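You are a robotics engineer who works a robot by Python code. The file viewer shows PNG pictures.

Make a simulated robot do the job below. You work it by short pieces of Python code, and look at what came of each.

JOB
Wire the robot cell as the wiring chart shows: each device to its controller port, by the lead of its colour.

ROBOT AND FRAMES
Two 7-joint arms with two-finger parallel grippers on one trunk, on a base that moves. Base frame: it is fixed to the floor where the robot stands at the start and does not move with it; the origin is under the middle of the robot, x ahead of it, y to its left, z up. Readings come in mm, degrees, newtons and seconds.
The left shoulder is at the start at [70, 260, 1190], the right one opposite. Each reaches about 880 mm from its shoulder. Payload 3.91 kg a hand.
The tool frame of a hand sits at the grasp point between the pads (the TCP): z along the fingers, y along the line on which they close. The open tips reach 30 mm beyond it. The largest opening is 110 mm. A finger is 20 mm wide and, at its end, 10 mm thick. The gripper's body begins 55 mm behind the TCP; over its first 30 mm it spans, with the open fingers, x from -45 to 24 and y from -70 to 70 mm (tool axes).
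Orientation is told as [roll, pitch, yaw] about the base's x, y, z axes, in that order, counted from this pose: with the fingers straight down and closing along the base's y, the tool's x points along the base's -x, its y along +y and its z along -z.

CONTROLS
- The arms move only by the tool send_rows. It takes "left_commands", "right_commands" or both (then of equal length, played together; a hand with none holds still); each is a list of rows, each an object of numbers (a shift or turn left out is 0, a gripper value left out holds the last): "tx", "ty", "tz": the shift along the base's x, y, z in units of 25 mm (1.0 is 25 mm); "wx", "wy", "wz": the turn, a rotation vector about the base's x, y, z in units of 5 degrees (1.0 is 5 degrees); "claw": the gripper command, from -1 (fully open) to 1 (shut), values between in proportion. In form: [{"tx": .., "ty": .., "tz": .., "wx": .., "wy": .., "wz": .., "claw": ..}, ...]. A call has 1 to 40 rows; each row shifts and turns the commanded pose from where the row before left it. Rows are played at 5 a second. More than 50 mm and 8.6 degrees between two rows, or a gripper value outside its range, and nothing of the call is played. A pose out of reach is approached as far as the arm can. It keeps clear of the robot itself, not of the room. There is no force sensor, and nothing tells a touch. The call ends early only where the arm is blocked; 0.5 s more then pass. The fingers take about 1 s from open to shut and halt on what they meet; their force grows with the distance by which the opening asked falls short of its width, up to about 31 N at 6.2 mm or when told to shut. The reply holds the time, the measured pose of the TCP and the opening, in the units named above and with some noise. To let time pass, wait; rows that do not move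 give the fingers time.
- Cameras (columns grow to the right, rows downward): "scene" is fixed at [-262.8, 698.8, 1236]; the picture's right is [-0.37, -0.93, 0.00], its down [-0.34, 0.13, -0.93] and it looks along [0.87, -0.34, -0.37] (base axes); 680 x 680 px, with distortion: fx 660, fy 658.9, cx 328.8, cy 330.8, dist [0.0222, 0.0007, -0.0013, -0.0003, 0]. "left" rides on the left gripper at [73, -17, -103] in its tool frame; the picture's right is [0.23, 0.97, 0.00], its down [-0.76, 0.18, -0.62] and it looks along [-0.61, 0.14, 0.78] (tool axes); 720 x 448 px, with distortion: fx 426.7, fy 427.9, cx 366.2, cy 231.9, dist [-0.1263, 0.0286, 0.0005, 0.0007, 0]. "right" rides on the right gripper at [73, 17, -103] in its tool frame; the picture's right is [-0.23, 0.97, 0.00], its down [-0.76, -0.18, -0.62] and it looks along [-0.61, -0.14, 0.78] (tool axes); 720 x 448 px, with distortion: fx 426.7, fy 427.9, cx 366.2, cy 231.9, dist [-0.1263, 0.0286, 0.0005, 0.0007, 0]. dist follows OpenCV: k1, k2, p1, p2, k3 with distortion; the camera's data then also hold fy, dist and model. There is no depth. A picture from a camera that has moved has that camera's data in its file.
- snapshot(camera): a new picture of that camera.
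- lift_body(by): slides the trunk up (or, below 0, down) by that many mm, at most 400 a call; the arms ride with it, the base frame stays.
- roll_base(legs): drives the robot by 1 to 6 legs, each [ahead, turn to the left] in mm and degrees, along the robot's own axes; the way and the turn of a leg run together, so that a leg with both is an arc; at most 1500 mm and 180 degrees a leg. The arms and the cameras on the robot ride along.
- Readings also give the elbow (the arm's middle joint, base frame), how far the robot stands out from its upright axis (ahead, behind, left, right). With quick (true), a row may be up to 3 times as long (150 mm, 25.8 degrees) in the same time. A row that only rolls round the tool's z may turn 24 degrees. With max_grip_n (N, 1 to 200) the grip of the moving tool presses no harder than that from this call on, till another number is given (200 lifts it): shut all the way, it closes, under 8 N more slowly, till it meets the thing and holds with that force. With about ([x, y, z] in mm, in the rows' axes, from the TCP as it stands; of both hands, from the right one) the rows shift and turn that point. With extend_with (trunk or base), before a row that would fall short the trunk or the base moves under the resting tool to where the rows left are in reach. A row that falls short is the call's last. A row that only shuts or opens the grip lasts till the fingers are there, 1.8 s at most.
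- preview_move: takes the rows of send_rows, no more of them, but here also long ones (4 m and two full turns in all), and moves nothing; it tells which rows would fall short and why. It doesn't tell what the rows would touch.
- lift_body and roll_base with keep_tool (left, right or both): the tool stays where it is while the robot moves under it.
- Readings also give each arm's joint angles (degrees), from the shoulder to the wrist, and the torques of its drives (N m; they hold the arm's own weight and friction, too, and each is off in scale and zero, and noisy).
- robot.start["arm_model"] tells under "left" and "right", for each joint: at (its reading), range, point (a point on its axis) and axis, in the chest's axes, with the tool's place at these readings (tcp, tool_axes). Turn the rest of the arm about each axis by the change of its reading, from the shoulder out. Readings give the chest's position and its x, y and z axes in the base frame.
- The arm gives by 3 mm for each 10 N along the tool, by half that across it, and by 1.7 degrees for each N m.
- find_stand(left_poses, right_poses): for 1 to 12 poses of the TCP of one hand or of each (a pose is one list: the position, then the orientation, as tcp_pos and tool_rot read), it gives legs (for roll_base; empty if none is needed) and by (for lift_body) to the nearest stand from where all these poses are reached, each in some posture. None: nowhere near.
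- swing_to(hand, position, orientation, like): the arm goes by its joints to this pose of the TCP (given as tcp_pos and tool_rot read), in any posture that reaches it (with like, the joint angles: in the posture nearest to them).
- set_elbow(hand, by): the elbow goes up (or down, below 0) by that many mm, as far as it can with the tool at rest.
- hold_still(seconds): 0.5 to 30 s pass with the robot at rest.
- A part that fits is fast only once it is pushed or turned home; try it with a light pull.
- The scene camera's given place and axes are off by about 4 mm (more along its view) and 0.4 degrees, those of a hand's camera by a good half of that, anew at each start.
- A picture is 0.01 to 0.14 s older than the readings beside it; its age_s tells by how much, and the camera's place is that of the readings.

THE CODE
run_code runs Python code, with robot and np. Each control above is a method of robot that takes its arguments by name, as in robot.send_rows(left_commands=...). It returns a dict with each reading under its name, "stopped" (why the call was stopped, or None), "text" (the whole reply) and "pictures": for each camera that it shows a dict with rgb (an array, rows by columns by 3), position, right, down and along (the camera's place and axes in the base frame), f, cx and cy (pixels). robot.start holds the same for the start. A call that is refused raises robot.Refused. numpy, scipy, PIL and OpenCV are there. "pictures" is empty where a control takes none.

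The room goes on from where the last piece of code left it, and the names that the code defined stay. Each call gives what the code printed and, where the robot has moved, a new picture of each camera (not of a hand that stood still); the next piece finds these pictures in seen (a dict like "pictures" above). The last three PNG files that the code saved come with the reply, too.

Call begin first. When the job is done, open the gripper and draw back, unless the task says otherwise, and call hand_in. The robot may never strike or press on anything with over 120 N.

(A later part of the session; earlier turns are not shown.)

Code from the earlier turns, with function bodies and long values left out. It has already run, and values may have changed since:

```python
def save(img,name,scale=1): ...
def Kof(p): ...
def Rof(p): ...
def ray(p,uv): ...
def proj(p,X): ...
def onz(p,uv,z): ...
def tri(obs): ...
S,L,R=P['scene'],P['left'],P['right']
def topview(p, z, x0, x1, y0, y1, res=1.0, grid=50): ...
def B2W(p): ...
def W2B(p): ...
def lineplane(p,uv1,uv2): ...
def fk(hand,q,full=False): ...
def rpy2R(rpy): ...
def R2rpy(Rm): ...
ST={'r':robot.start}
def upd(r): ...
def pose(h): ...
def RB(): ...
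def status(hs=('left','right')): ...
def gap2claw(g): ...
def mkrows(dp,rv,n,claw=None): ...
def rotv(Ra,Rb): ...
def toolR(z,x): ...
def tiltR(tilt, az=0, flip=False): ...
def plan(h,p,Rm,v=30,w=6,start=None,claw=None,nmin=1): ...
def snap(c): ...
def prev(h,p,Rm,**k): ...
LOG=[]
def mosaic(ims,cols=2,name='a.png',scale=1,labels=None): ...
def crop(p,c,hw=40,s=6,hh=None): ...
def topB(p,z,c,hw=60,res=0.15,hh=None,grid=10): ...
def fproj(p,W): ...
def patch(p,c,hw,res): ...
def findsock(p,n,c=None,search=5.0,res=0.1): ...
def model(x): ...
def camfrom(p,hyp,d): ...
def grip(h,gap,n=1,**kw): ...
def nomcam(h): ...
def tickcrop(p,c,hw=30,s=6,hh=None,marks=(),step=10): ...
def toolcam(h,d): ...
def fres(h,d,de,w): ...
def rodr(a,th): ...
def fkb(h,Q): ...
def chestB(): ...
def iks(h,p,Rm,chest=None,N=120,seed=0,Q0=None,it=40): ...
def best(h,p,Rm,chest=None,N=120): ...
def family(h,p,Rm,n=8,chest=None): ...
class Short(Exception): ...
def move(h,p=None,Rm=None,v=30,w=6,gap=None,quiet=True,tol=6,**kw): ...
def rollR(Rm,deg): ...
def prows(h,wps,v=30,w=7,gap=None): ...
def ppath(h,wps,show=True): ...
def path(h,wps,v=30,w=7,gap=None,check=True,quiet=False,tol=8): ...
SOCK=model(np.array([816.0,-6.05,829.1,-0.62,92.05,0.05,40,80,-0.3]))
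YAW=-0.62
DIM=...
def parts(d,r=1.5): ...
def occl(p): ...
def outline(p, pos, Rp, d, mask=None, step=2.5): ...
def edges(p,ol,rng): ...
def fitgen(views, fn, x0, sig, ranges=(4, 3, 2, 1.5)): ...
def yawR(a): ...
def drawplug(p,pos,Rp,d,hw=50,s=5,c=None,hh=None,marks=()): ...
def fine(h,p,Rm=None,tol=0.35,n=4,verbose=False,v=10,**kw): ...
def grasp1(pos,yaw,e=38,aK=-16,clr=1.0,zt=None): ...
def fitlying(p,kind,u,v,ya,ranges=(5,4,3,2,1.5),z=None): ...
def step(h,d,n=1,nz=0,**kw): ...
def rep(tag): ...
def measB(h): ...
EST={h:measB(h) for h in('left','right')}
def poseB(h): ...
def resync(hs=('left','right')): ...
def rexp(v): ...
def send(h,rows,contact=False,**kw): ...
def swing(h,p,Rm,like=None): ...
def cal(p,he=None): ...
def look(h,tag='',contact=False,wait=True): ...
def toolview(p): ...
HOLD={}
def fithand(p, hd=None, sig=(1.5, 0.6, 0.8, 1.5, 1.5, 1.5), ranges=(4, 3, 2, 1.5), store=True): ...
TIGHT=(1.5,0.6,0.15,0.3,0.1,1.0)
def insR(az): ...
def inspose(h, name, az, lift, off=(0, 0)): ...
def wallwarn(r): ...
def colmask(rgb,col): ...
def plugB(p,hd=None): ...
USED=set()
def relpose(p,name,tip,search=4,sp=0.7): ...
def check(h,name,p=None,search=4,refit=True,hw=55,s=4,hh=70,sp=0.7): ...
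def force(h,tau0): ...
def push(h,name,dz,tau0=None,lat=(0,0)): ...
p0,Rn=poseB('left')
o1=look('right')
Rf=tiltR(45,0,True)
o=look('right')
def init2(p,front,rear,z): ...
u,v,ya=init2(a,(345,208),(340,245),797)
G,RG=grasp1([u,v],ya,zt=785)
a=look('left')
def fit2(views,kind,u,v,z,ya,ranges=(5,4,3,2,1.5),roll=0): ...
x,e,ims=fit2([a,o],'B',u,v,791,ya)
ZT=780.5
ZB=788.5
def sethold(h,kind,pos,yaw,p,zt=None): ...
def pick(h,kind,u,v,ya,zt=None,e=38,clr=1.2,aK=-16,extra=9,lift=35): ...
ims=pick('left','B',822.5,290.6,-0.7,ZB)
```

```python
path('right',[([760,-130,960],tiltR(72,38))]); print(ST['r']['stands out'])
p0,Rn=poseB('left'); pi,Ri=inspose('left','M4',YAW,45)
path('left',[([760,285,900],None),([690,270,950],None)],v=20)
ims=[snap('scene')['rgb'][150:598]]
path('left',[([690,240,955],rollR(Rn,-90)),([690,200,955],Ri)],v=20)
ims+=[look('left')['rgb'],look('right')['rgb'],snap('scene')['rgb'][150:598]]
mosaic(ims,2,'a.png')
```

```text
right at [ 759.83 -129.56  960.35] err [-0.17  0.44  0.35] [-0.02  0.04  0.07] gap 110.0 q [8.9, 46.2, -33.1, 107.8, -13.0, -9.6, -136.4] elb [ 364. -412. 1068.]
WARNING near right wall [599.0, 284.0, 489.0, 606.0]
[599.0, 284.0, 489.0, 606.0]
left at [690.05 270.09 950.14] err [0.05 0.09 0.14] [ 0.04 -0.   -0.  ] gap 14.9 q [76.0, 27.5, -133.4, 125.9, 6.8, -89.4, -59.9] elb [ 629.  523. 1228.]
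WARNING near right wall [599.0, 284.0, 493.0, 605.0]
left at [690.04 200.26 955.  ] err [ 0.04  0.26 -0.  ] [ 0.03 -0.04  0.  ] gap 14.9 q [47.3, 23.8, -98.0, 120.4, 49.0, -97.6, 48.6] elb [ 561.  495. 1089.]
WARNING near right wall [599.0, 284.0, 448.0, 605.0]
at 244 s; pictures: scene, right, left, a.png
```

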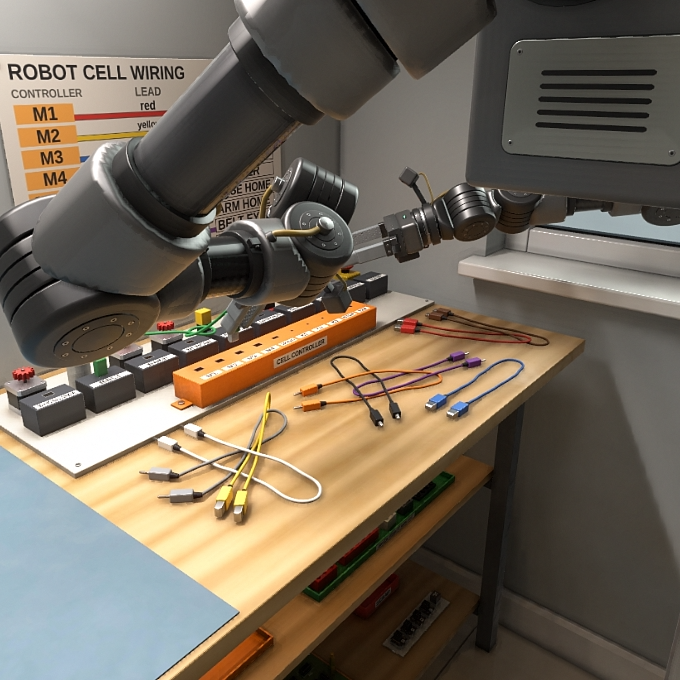

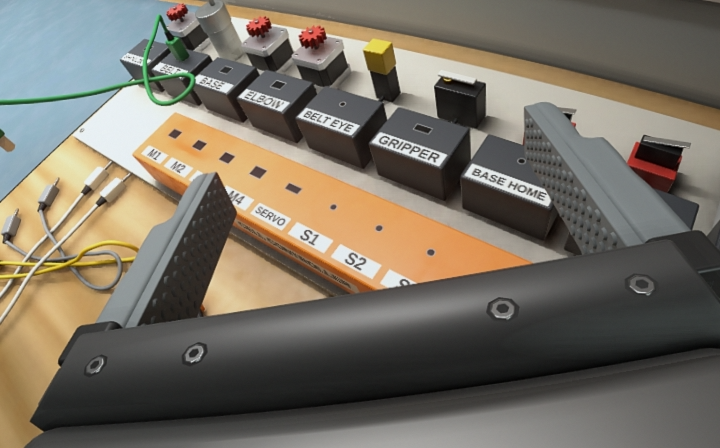

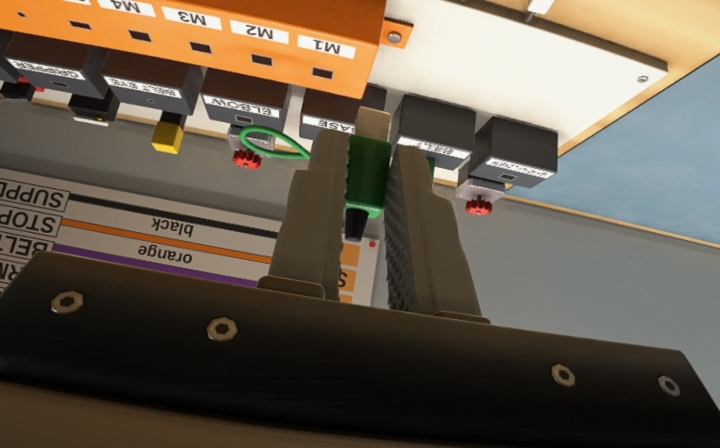

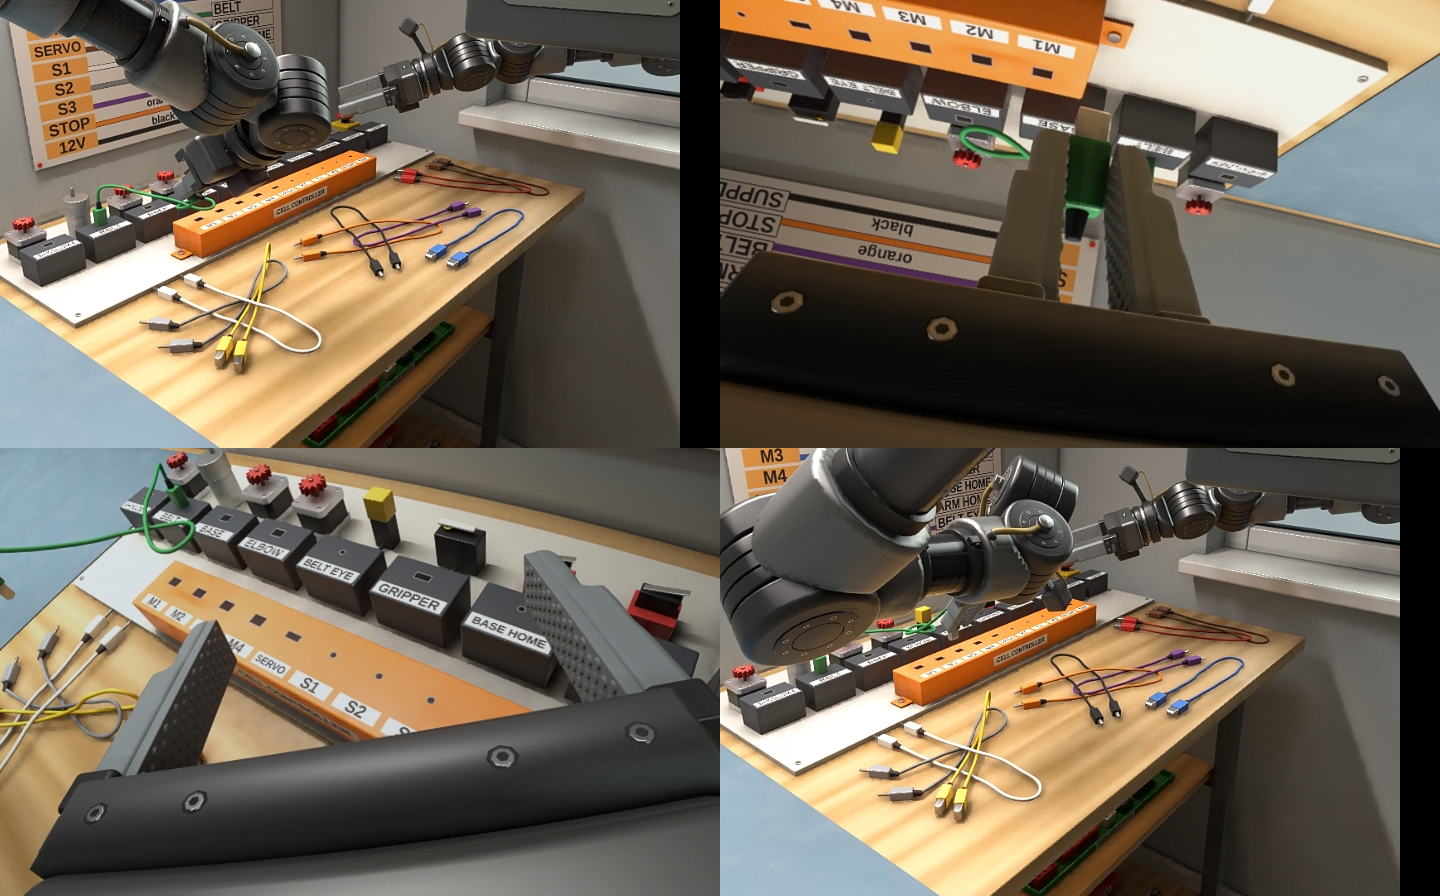

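```python
path('right',[([790,-130,960],tiltR(70,15))]); print(ST['r']['stands out'])
path('left',[([720,80,945],Ri),(pi,Ri)],v=20)
move('left',inspose('left','M4',YAW,12)[0],Ri,v=10)
d,ok,im,p=check('left','M4'); save(im,'a.png')
```

```text
right at [ 789.79 -130.38  960.  ] err [-0.21 -0.38  0.  ] [ 0.01 -0.06 -0.04] gap 110.0 q [5.7, 32.9, -30.6, 110.5, 4.7, -33.4, -147.7] elb [ 355. -342. 1012.]
[611.0, 284.0, 448.0, 533.0]
left at [794.5   54.8  919.17] err [-0.19  0.28  0.03] [-0.02 -0.04  0.  ] gap 14.9 q [33.7, -5.0, -66.5, 80.4, 37.4, -80.5, 29.5] elb [ 517.  306. 1031.]
M4 id91 corr [0.26 0.06 0.17] [0.   0.   0.02] [('M1', 0.86), ('M2', 0.9), ('M3', 0.91), ('M4', 0.82), ('SERVO', 0.84), ('S1', 0.78), ('S2', 0.77)] TIP [ 0.64  0.41 12.04] slip [-0.13 -0.05]
at 251 s; pictures: scene, right, left, a.png
```

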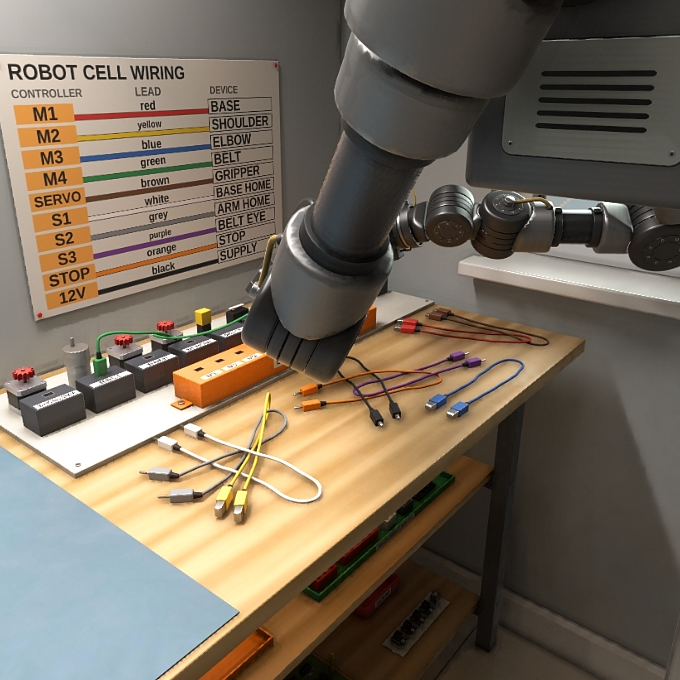

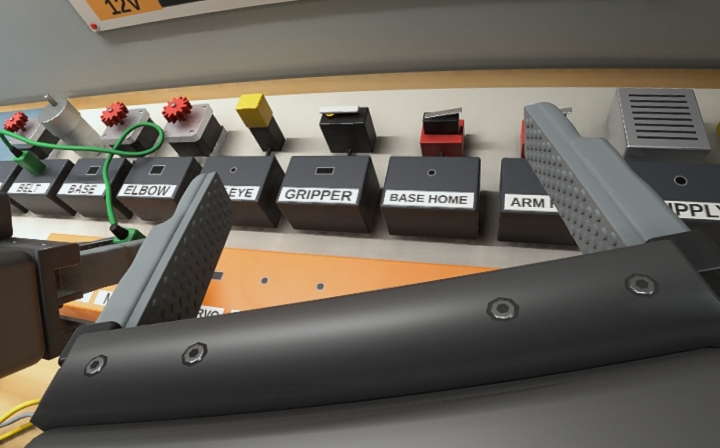

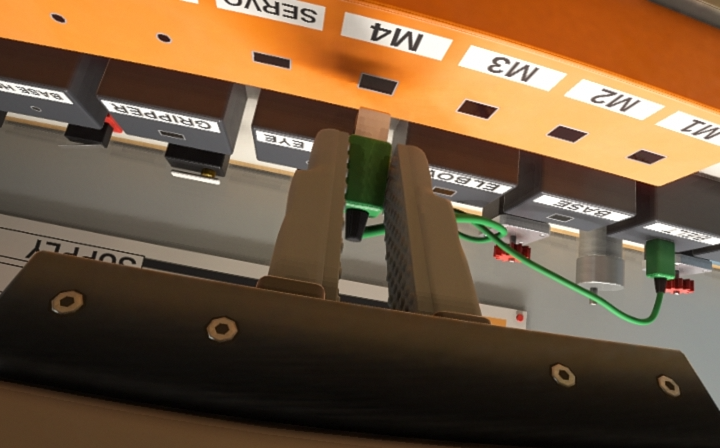

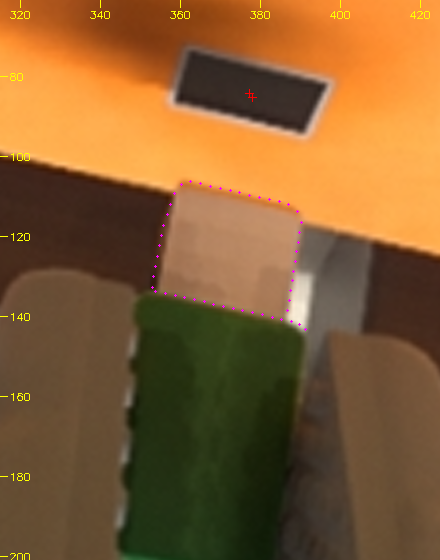

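```python
def align(h,name,d,heights=(6,2.5),tol=0.5):
    for hgt in heights:
        move(h,poseB(h)[0]+[-d[0],-d[1],hgt-d[2]],v=5); d,ok,im,p=check(h,name)
    for i in range(3):
        if np.hypot(d[0],d[1])<tol: break
        move(h,poseB(h)[0]+[-0.7*d[0],-0.7*d[1],0],v=5); d,ok,im,p=check(h,name)
    return d,im
def seat(h,name,d,fmax=26):
    tl=DIM[HOLD[h]['kind']]['tl']; tau0=np.array(ST['r'][h+'_joint torques']); ims=[]
    cmd=d[2]; dz=d[2]+3.0
    d,ok,im,p=push(h,name,dz,tau0); cmd-=dz; ims.append(im)
    if d[2]>-0.9:
        d,ok,im,p=push(h,name,2,tau0); cmd-=2; ims.append(im)
        if d[2]>-1.2:
            push(h,name,cmd-3,tau0); mosaic(ims,3,'a.png'); raise Short('tip did not enter')
    while d[2]>-(tl-0.6):
        if force(h,tau0)[2]>fmax or d[2]-cmd>15:
            ims.append(im); push(h,name,cmd-d[2],tau0); mosaic(ims,3,'a.png'); raise Short('stuck')
        d,ok,im,p=push(h,name,3,tau0); cmd-=3
    dz=max(1.0,7-(d[2]-cmd)); d,ok,im,p=push(h,name,dz,tau0); cmd-=dz; home=d[2]
    dz=cmd-home-2.3; d,ok,im,p=push(h,name,dz,tau0); cmd-=dz; ims.append(im); pulled=d[2]
    if pulled>home+0.7: mosaic(ims,3,'a.png'); raise Short('came up on pull')
    send(h,mkrows(B2W([0,0,-3.3]),[0,0,0],2),contact=True)
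    print('SEATED',name,'home',round(home,2),'on pull',round(pulled,2)); USED.add(name)
    return ims
def release(h,extra=10,back=30):
    grip(h,DIM[HOLD[h]['kind']]['W']+extra,2,contact=True); p0,Rn=poseB(h)
    move(h,p0-Rn[:,2]*back,v=10); return look(h)
d,im=align('left','M4',d)
ims=[im]+seat('left','M4',d)
a=release('left'); mosaic(ims,3,'a.png')
```

```text
M4 id92 corr [0.66 0.31 0.06] [ 0.    0.   -0.04] [('M1', 0.89), ('M2', 0.91), ('M3', 0.89), ('M4', 0.72), ('SERVO', 0.83), ('S1', 0.78), ('S2', 0.78)] TIP [ 0.07 -0.36  6.14] slip [-0.11  0.01]
M4 id93 corr [-0.22  0.36  0.88] [ 0.03 -0.   -0.04] [('M1', 0.85), ('M2', 0.87), ('M3', 0.87), ('M4', 0.48), ('SERVO', 0.79), ('S1', 0.76), ('S2', 0.75)] TIP [-0.47  0.3   2.85] slip [-0.13  0.06]
M4 id94 corr [-0.33  0.45  0.88] [ 0.02 -0.   -0.04] [('M1', 0.84), ('M2', 0.86), ('M3', 0.86), ('M4', 0.48), ('SERVO', 0.79), ('S1', 0.75), ('S2', 0.75)] TIP [-0.44  0.3   2.88] slip [-0.13  0.06]
M4 id95 corr [ 0.07  0.03 -0.07] [ 0.01  0.   -0.05] [('M1', 0.88), ('M2', 0.9), ('M3', 0.9), ('M4', 0.51), ('SERVO', 0.83), ('S1', 0.78), ('S2', 0.79)] TIP [ 1.05 -0.02  2.75] slip [-0.12  0.06]
M4 id96 corr [ 0.22 -0.12  0.2 ] [0. 0. 0.] [('M1', 0.88), ('M2', 0.89), ('M3', 0.89), ('M4', 0.47), ('SERVO', 0.8), ('S1', 0.78), ('S2', 0.75)] TIP [-0.25  0.05  2.46] slip [-0.12  0.06]
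  lag [-0.43  1.84  0.79] F [-0.34 -0.01  2.51]
M4 id97 corr [ 0.56 -1.03  0.11] [-0.02 -0.    0.02] [('M1', 0.86), ('M2', 0.9), ('M3', 0.89), ('SERVO', 0.81), ('S1', 0.77), ('S2', 0.76)] TIP [-0.32  0.22 -2.1 ] slip [-0.22  0.04]
  lag [0.28 0.43 2.27] F [0.06 0.36 4.24]
M4 id98 corr [-0.17  0.2  -0.01] [-0.02  0.    0.01] [('M1', 0.85), ('M2', 0.9), ('M3', 0.89), ('SERVO', 0.82), ('S1', 0.77), ('S2', 0.77)] TIP [-0.27  0.04 -3.71] slip [-0.12  0.02]
  lag [-0.66  0.11  2.07] F [-0.16  0.64  5.54]
M4 id99 corr [0.6  0.55 0.62] [-0.01 -0.   -0.07] [('M1', 0.83), ('M2', 0.88), ('M3', 0.84), ('SERVO', 0.78), ('S1', 0.74), ('S2', 0.77)] TIP [-0.34  0.04 -6.23] slip [-0.24  0.03]
  lag [-0.5   0.86  3.91] F [-0.17  1.45  9.07]
M4 id100 corr [ 0.5  -0.38  0.41] [ 0.02 -0.   -0.06] [('M1', 0.82), ('M2', 0.86), ('M3', 0.86), ('SERVO', 0.8), ('S1', 0.74), ('S2', 0.76)] TIP [-0.25 -0.08 -7.58] slip [-0.17 -0.09]
  lag [-0.27  1.05  3.46] F [-0.03  1.49  8.64]
M4 id101 corr [ 0.32 -0.53  0.9 ] [-0.03 -0.   -0.03] [('M1', 0.81), ('M2', 0.85), ('M3', 0.81), ('SERVO', 0.75), ('S1', 0.74), ('S2', 0.75)] TIP [ -0.22  -0.1  -10.56] slip [ 0.14 -0.03]
  lag [-0.82  0.9   5.43] F [ 0.14  1.46 10.61]
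M4 id102 corr [ 0.71 -0.4   0.15] [-0.03 -0.   -0.02] [('M1', 0.8), ('M2', 0.85), ('M3', 0.86), ('SERVO', 0.8), ('S1', 0.74), ('S2', 0.77)] TIP [ -0.23  -0.08 -12.26] slip [-0.39  0.14]
  lag [-0.68  0.94  6.66] F [ 0.27  1.83 13.29]
M4 id103 corr [ 0.51 -0.5   0.08] [ 0.   -0.   -0.05] [('M1', 0.81), ('M2', 0.85), ('M3', 0.85), ('SERVO', 0.79), ('S1', 0.74), ('S2', 0.77)] TIP [ -0.21  -0.11 -12.32] slip [-0.37  0.11]
  lag [-0.05  1.05 -2.74] F [ 0.02 -0.14 -5.26]
M4 id104 corr [ 0.69 -0.63  0.69] [ 0.01 -0.   -0.04] [('M1', 0.78), ('M2', 0.84), ('M3', 0.82), ('SERVO', 0.77), ('S1', 0.73), ('S2', 0.73)] TIP [ -0.26  -0.08 -12.3 ] slip [-0.32  0.13]
SEATED M4 home -12.32 on pull -12.3
at 269 s; pictures: scene, left, a.png
```

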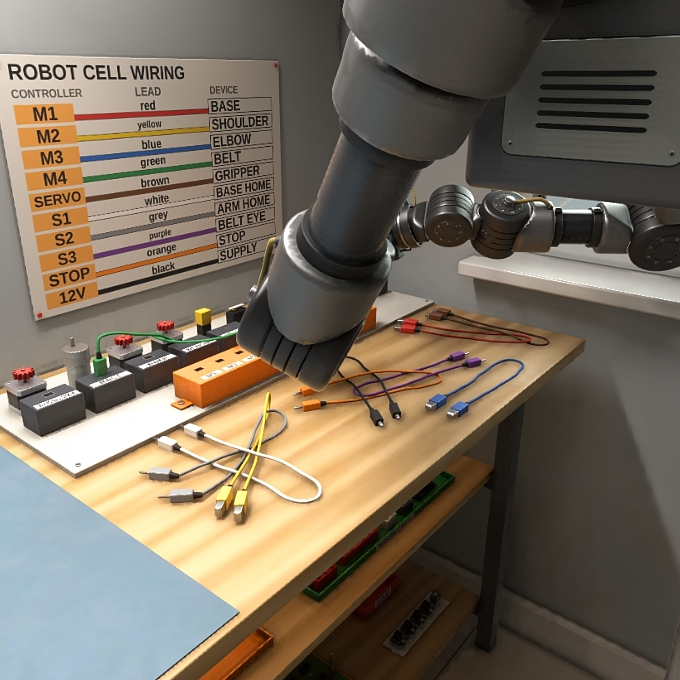

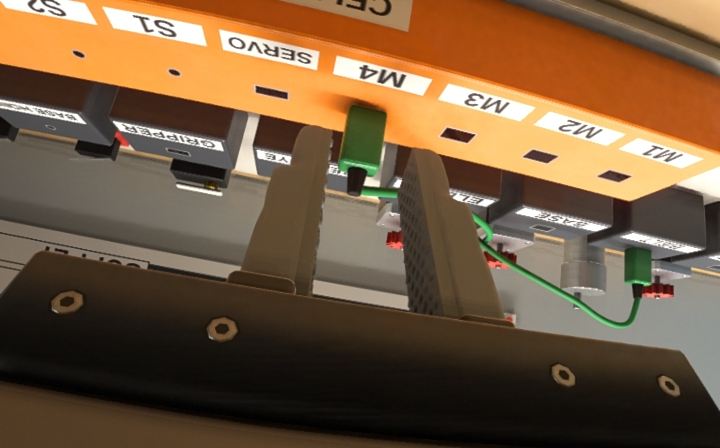

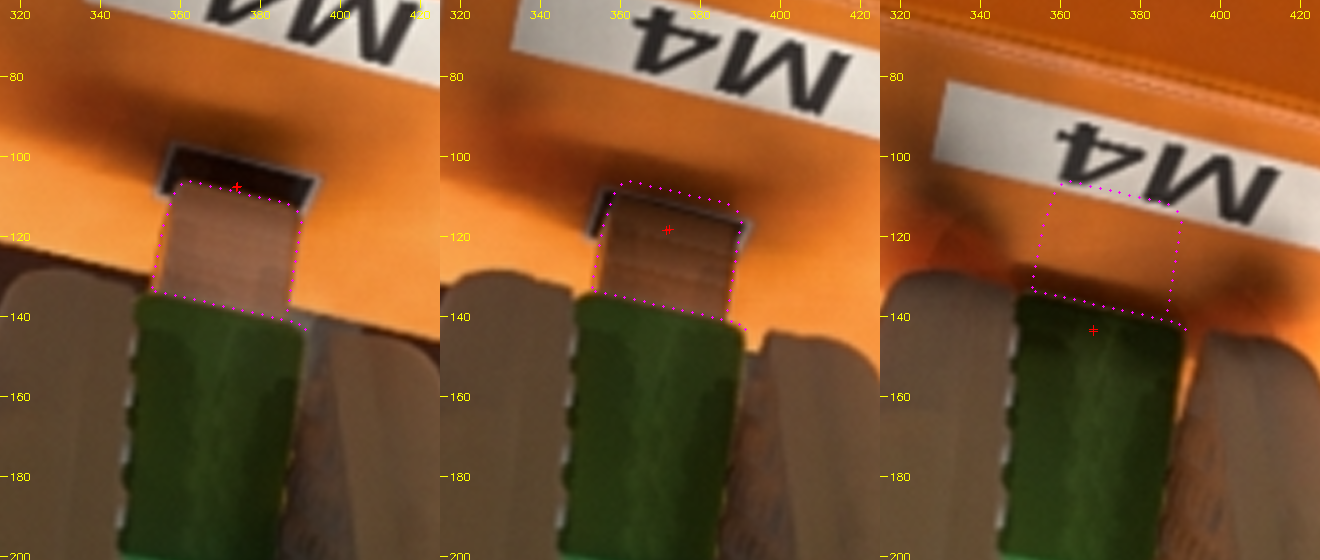

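```python
def path(h,wps,v=30,w=7,gap=None,check=True,quiet=False,tol=8):
    if check and not ppath(h,wps,False):
        ppath(h,wps); raise Short('preview')
    rows,st=prows(h,wps,v,w,gap); r=send(h,rows)
    p1,R1=poseB(h); e=p1-st[0]; er=rotv(st[1],R1); bad=np.linalg.norm(e)>tol or np.linalg.norm(er)>3 or r.get('stopped')
    ext=W2B(r['robot x, y, heading'][:2]+[0])[1]-r['stands out'][3]
    if not quiet or bad: print(h,'at',np.round(p1),'gap',r[h+'_finger_gap'],'q',np.round(r[h+'_joint angles']).astype(int).tolist(),'elb',np.round(W2B(r[h+'_elbow'])),'right ext',round(ext), 'NEAR WALL' if ext<-445 else '')
    if bad: raise Short(r['text'].split('time:')[0])
    return r
move('left',poseB('left')[0]+[-40,0,30],v=10)
Rf=tiltR(45,0,True)
path('left',[([760,200,990],Rf),(None,rollR(Rf,90)),([850,190,990],tiltR(45,0))],gap=110)
a=look('left')
path('left',[([700,270,930],tiltR(35,0)),([630,270,880],tiltR(35,0))])
b=look('left')
mosaic([topB(a,860,(880,180),230,0.45,130,20),topB(b,788,(660,250),230,0.45,130,20)],1,'a.png')
save(a['rgb'],'b.png',1.5)
```

```text
left at [850. 190. 990.] gap 110.0 q [36, 13, -48, 98, -16, -82, -116] elb [ 537.  429. 1047.] right ext -422 
left at [630. 270. 880.] gap 110.0 q [24, 36, -68, 123, -24, -86, -84] elb [ 438.  562. 1040.] right ext -422
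at 281 s; pictures: scene, left, a.png, b.png
```

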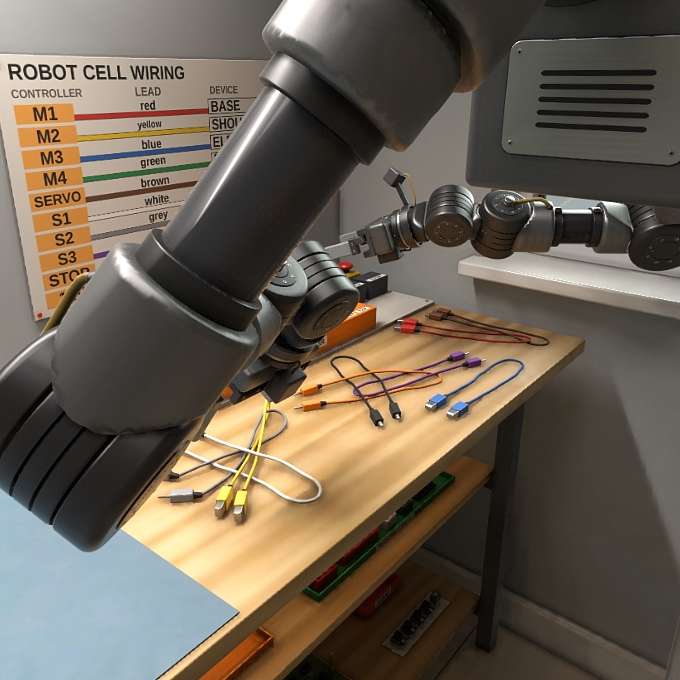

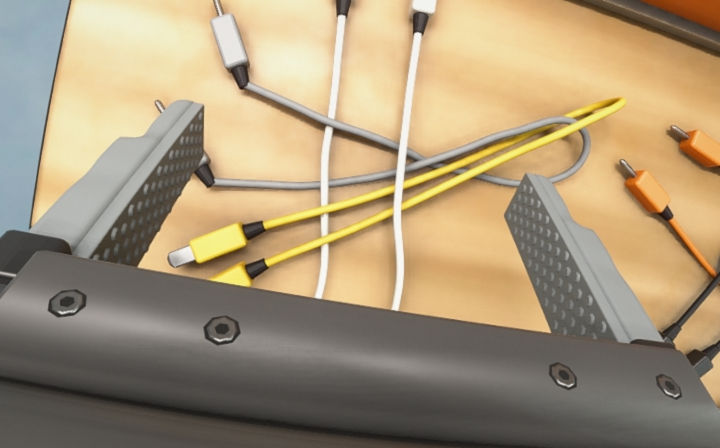

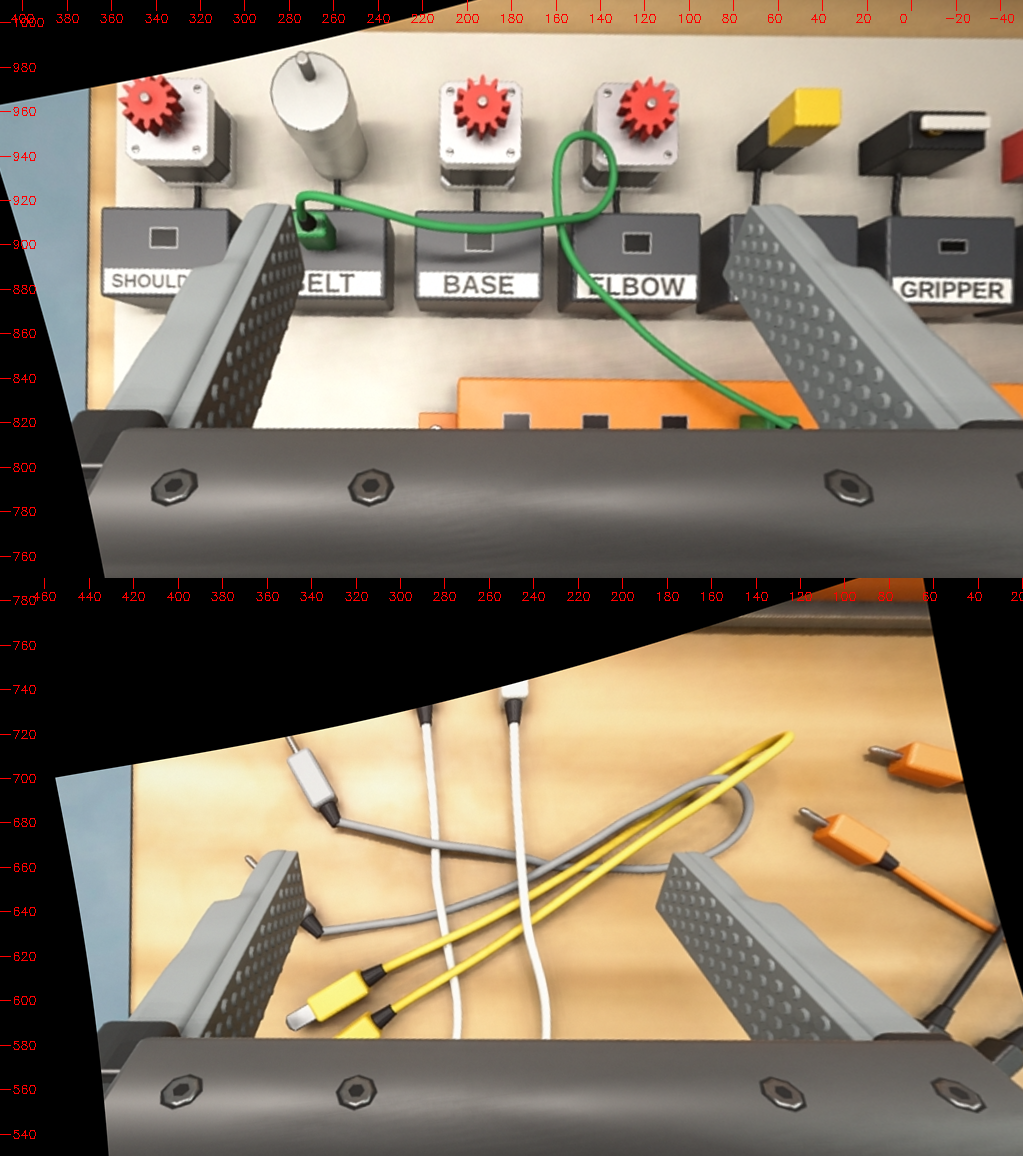

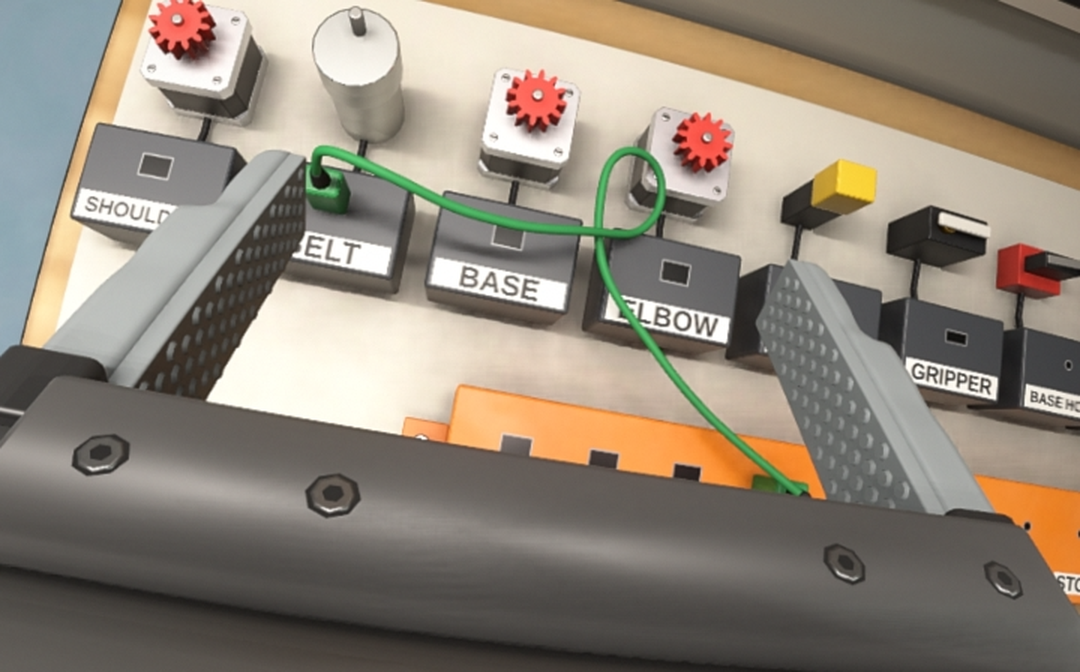

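```python
path('left',[([740,300,1010],tiltR(45,0))])
path('right',[([780,-90,1010],tiltR(62,5))])
a=np.degrees(np.arctan2(100,200)); h0=ST['r']['robot x, y, heading'][2]
r=upd(robot.roll_base(legs=[[-200,0],[0,a+29.0-h0],[float(np.hypot(100,200)),0],[0,-a]])); resync(); status()
```

```text
left at [ 740.  300. 1010.] gap 110.0 q [14, 20, -29, 127, -8, -90, -137] elb [408. 488. 990.] right ext -422 
right at [ 780.  -90. 1010.] gap 110.0 q [10, 22, -36, 121, 27, -62, -169] elb [ 385. -273.  988.] right ext -349 
left B [ 741.92  394.05 1010.  ] z [ 0.71 -0.   -0.71] x [ 0.71 -0.01  0.71] gap 110.0 q [13.4, 20.1, -28.9, 126.9, -7.7, -90.2, -137.5] elb [408.14 582.89 991.7 ]
right B [ 777.87    4.32 1011.  ] z [ 0.88  0.07 -0.47] x [0.47 0.04 0.88] gap 110.0 q [10.5, 21.8, -36.1, 120.7, 27.1, -62.1, -168.8] elb [ 381.61 -177.41  986.5 ]
t 289.9 base [225.84 208.07] 28.9 chest z 1334.8 out [590.0, 284.0, 451.0, 460.0]
at 290 s; pictures: scene, right, left
```

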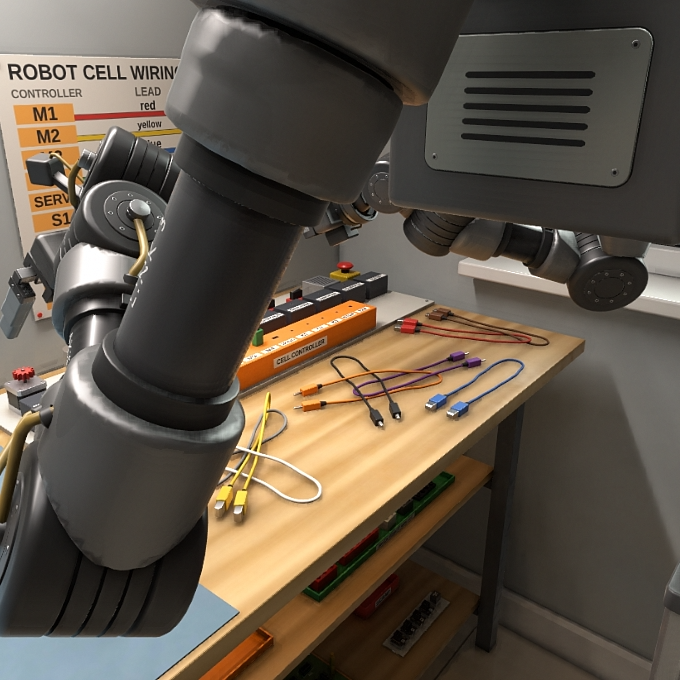

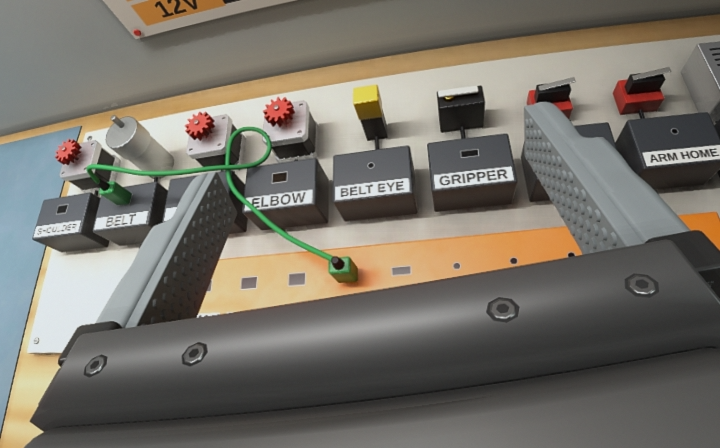

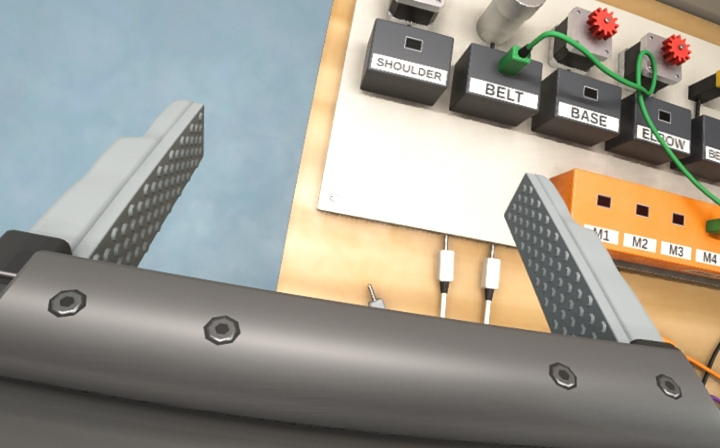

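```python
def regcheck(p,search=6):
    out=[]
    for n in SOCK:
        if n in USED: continue
        uv=fproj(p,B2W(SOCK[n]))[0]
        if 15<uv[0]<705 and 12<uv[1]<330 and not occl(p)[int(uv[1]),int(uv[0])]:
            X,sc=findsock(p,n,search=search)
            if sc>0.55: out.append((n,np.round((X-SOCK[n])[:2],1).tolist()))
    print(p['hand'],out)
regcheck(look('right')); regcheck(look('left'))
path('left',[([720,620,1060],tiltR(45,0)),([640,820,1120],tiltR(45,20))])
print('blue',W2B(onz(S,(430,406),787)),W2B(onz(S,(445,397),787)),W2B(onz(S,(450,414),787)),W2B(onz(S,(466,405),787)))
G,RG=grasp1([545,-10],80); family('right',G,RG)
```

```text
right [('M2', [-0.8, 1.7]), ('M3', [-0.6, 1.6]), ('SERVO', [-0.4, 1.2]), ('S1', [-0.2, 1.3]), ('ELBOW', [0.0, 1.9]), ('GRIPPER', [-0.6, 1.0])]
left [('M1', [0.9, 0.8]), ('M2', [1.1, 0.9]), ('M3', [1.2, 0.9]), ('SHOULDER', [1.4, 0.8])]
16 left hand would fall short: row 3, 4, 5, 6, 7, 8, 9, 10, 11, 12, 13, 14, 15, 16 (row 3: joint 7 at its end (1 is at the shoulder); short by 26.0 mm and 0.0 degrees; another posture of the arm reaches the last pose; with extend_with the robot looks for a place from which the rows are in reach)
Traceback (most recent call last):
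  File "code56", line 12, in <module>
    path('left',[([720,620,1060],tiltR(45,0)),([640,820,1120],tiltR(45,20))])
    ~~~~^^^^^^^^^^^^^^^^^^^^^^^^^^^^^^^^^^^^^^^^^^^^^^^^^^^^^^^^^^^^^^^^^^^^^
  File "code54", line 4, in path
    ppath(h,wps); raise Short('preview')
                  ^^^^^^^^^^^^^^^^^^^^^^
Short: preview
at 291 s; pictures: scene
```

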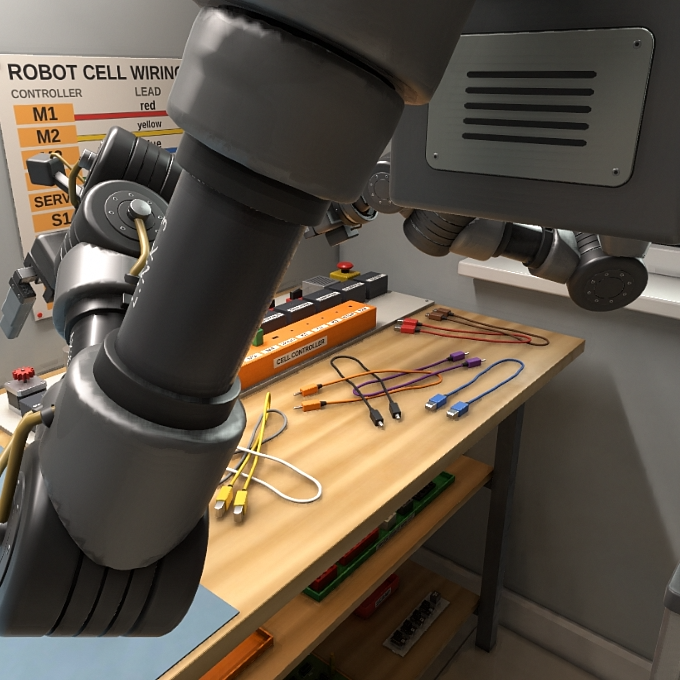

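```python
for n in SOCK: SOCK[n]=SOCK[n]+[0.3,1.2,0]
path('left',[([680,370,930],tiltR(35,-35)),([600,350,880],tiltR(25,-65))])
a=look('left'); save(topB(a,796,(600,330),80,0.16,60),'a.png')
```

```text
11 left hand would fall short: row 2, 3, 4, 5, 6, 7, 8, 9, 10, 11 (row 2: the arm would meet the robot's body; short by 3.0 mm and 1.0 degrees; another posture of the arm reaches the last pose; with extend_with the robot looks for a place from which the rows are in reach)
Traceback (most recent call last):
  File "code57", line 3, in <module>
    path('left',[([680,370,930],tiltR(35,-35)),([600,350,880],tiltR(25,-65))])
    ~~~~^^^^^^^^^^^^^^^^^^^^^^^^^^^^^^^^^^^^^^^^^^^^^^^^^^^^^^^^^^^^^^^^^^^^^^
  File "code54", line 4, in path
    ppath(h,wps); raise Short('preview')
                  ^^^^^^^^^^^^^^^^^^^^^^
Short: preview
at 291 s; pictures: scene
```

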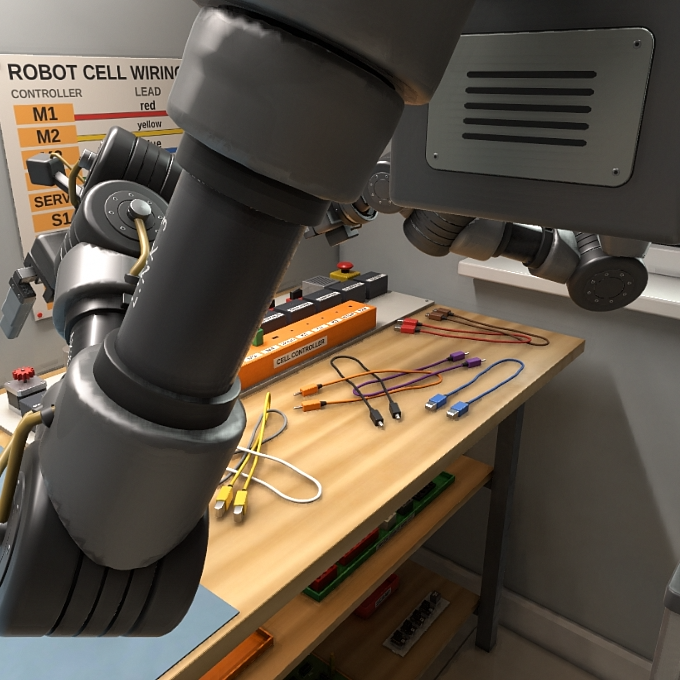

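```python
for nm,Rm in(('cam right',tiltR(10,-65)),('cam left',tiltR(10,-65,True))):
    print(nm); family('left',[590,335,812],Rm,6)
print('hover'); family('left',[620,340,960],tiltR(20,-65),6)
```

```text
cam right
   [ -4.   2. -30. 110.  41. -99. 105.] 16 elb [302. 469. 954.]
   [   8.   11.  -52.  105.   84. -105.   86.] 0 elb [373. 514. 964.]
   [  -4.  -23.   19.  108.  -64. -101.  157.] 0 elb [302. 330. 980.]
   [ 44.  28. -82. 107. -73. -43. -89.] 11 elb [ 547.  616. 1086.]
   [  78.   14. -140.  110.  -31.  -31.  -70.] 7 elb [ 661.  534. 1235.]
   [  82.    9. -147.  110.  -25.  -30.  -67.] 0 elb [ 670.  507. 1253.]
cam left
   [ -4.   2. -30. 110.  41. -99. -74.] 16 elb [301. 468. 954.]
   [   8.   11.  -52.  105.   84. -105.  -94.] 0 elb [373. 514. 964.]
   [ 34.  26. -65. 105. -84. -49.  86.] 0 elb [ 509.  605. 1048.]
   [ 37.  27. -70. 106. -80. -47.  88.] 3 elb [ 521.  610. 1060.]
   [  63.   25. -113.  109.  -52.  -36.  100.] 31 elb [ 615.  597. 1165.]
   [  82.    9. -147.  110.  -25.  -30.  113.] 0 elb [ 670.  507. 1253.]
hover
   [ 58.  34. -74. 128. -84. -31. -70.] 0 elb [ 586.  652. 1164.]
   [ 58.  34. -74. 128. -84. -31. -70.] 0 elb [ 586.  652. 1164.]
   [ 66.  35. -87. 128. -73. -30. -70.] 10 elb [ 603.  657. 1205.]
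   [  88.   30. -121.  129.  -45.  -29.  -68.] 15 elb [ 642.  633. 1309.]
   [ 103.   18. -147.  129.  -19.  -28.  -67.] 0 elb [ 664.  562. 1390.]
   [ 103.   18. -147.  129.  -19.  -28.  -67.] 0 elb [ 664.  562. 1390.]
at 291 s; pictures: none, as the robot has not moved
```

```python
Rv=tiltR(0,-65,True)
b=best('left',[640,360,1000],Rv); print(b)
swing('left',[640,360,1000],Rv,[80,32,-100,125,-60,-30,100])
path('left',[([590,345,860],Rv)],gap=60)
a=look('left'); save(topB(a,796,(600,330),80,0.16,60),'a.png')
```

```text
(array([  99.6 ,   19.31, -120.69,  122.54,  -61.84,   -6.45,  124.87]), np.float64(21.458748435923653), array([ 665.45,  563.24, 1379.43]))
swung left [ 741.92  394.05 1010.  ] q [97.0, 20.5, -116.6, 122.3, -66.3, -6.8, 124.8] elb [ 666.  570. 1364.] [590.0, 284.0, 438.0, 460.0]
left at [590. 346. 860.] gap 59.4 q [78, 16, -124, 113, -59, -25, 120] elb [ 661.  540. 1242.] right ext -252
at 298 s; pictures: scene, left, a.png
```

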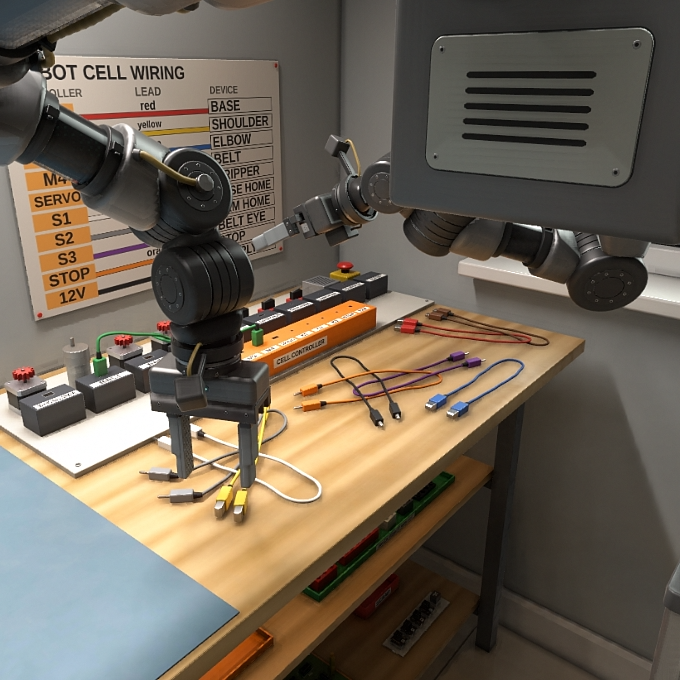

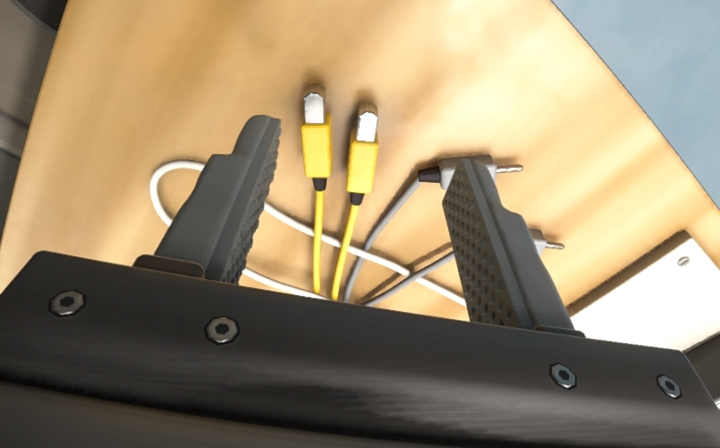

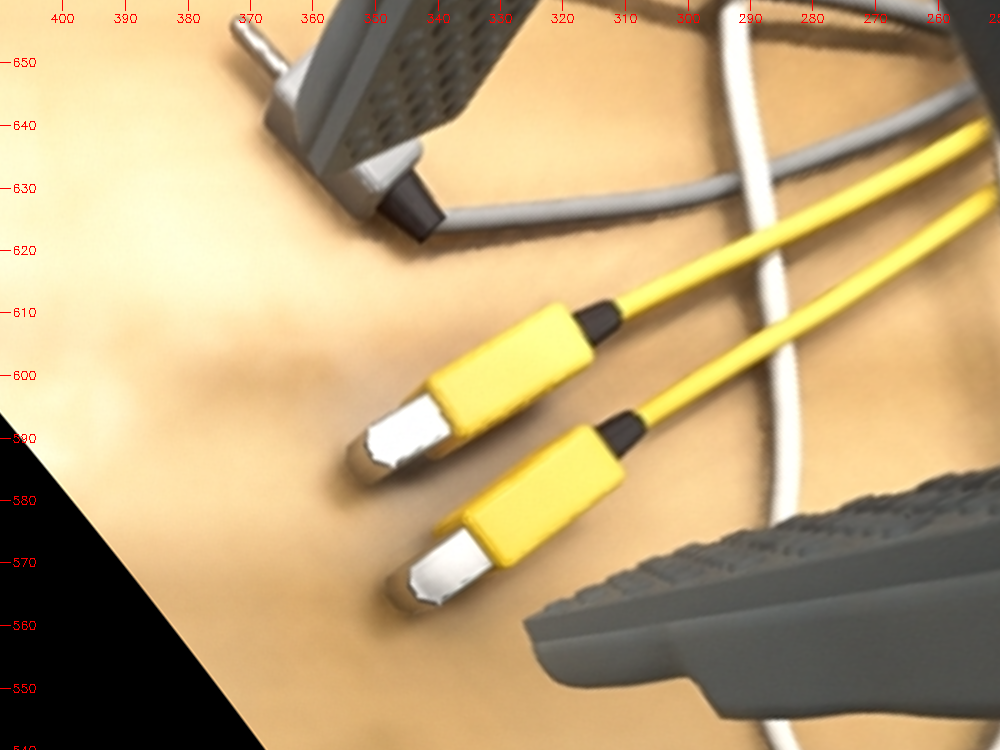

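```python
def fitside(p,u,v,ya,kind='B',roll=90):
    d=DIM[kind]; z=ZT+(d['W'] if roll else d['H'])/2; fn=lambda x,p:(np.array([x[0],x[1],z]),yawR(x[2])@rexp([roll,0,0]),d)
    x,e=fitgen([p],fn,[u,v,ya],np.array([5,5,8]),(5,4,3,2,1.5)); return x,e,drawplug(p,*fn(x,p),hw=50,s=4,hh=70)
xa,e1,i1=fitside(a,574,329,127); xb,e2,i2=fitside(a,596,336,121); print(xa,e1,xb,e2)
da=yawR(xa[2])[:,0]; na=yawR(xa[2]-90)[:,0]; ca=np.r_[xa[:2],0]-13*da; cb=np.r_[xb[:2],0]-13*yawR(xb[2])[:,0]; print((cb-ca)@na,(cb-ca)@da)
Rv=tiltR(0,xa[2]); sep=(cb-ca)@na
c=ca+na*(sep/2-5-11)
move('left',[c[0],c[1],ZT+30+24],Rv,gap=22,v=10)
p=look('left'); xa2,e1,i3=fitside(p,*xa); print(xa2,e1)
mosaic([i1,i2,i3],3,'a.png')
```

```text
[575.35 329.07 124.7 ] 0.7980831445280057 [594.45 339.11 121.3 ] 0.583555552592692
20.64866548351659 -2.592250113435507
[575.01 329.89 128.08] 0.5491424960932048
at 300 s; pictures: scene, left, a.png
```

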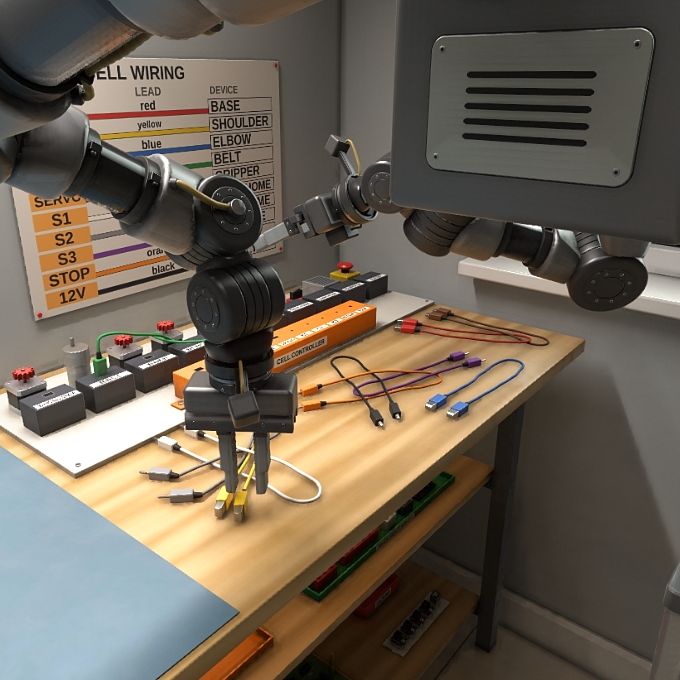

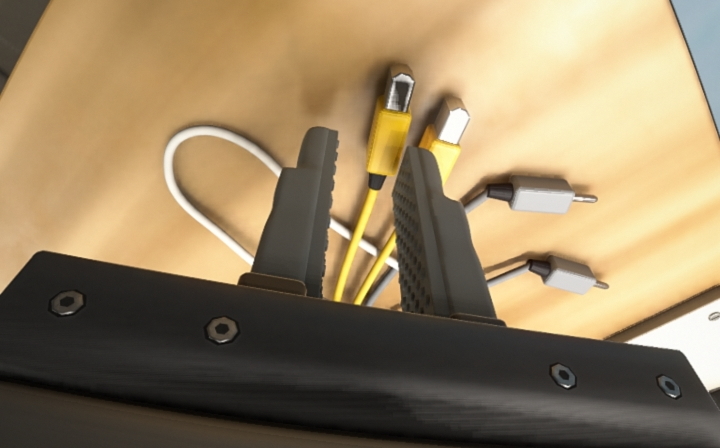

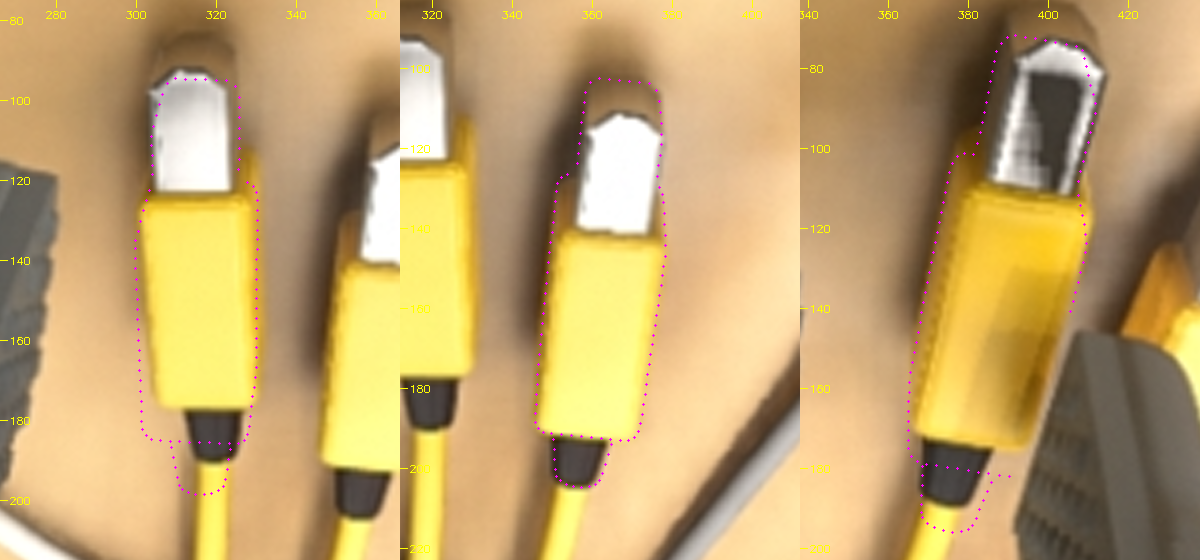

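```python
c2=c+3*da
move('left',[c2[0],c2[1],ZT+30+19],v=5)
r=send('left',mkrows(B2W([0,0,-15]),[0,0,0],6),contact=True); p=look('left',contact=True); print(p['tB']-EST['left'][0])
rows=mkrows(B2W(na*5),[0,0,0],4)
for i,w in enumerate(rows): w['claw']=gap2claw(22-2.4*(i+1))
send('left',rows,contact=True); r=grip('left',0,2); print(r['left_finger_gap'])
q=look('left')
move('left',poseB('left')[0]+[0,0,50],v=10)
mosaic([p['rgb'],q['rgb']],2,'a.png')
```

```text
[-1.8  -0.51 10.37]
  resync left [-1.85 -1.88 10.95] [ 0.29  0.02 -0.1 ] 
0.0
  resync left [  1.98   1.87 -11.9 ] [-0.14  0.03  0.1 ] 
left at [580.68 320.86 863.7 ] err [  1.98   1.87 -11.9 ] [-0.14  0.03  0.1 ] gap 0.0 q [77.1, 12.1, -121.6, 113.5, -62.4, -24.8, 134.3] elb [ 663.  518. 1235.]
Traceback (most recent call last):
  File "code61", line 9, in <module>
    move('left',poseB('left')[0]+[0,0,50],v=10)
    ~~~~^^^^^^^^^^^^^^^^^^^^^^^^^^^^^^^^^^^^^^^
  File "code22", line 10, in move
    if bad: raise Short(r['text'].split('time:')[0])
            ^^^^^^^^^^^^^^^^^^^^^^^^^^^^^^^^^^^^^^^^
Short
at 307 s; pictures: scene, left
```

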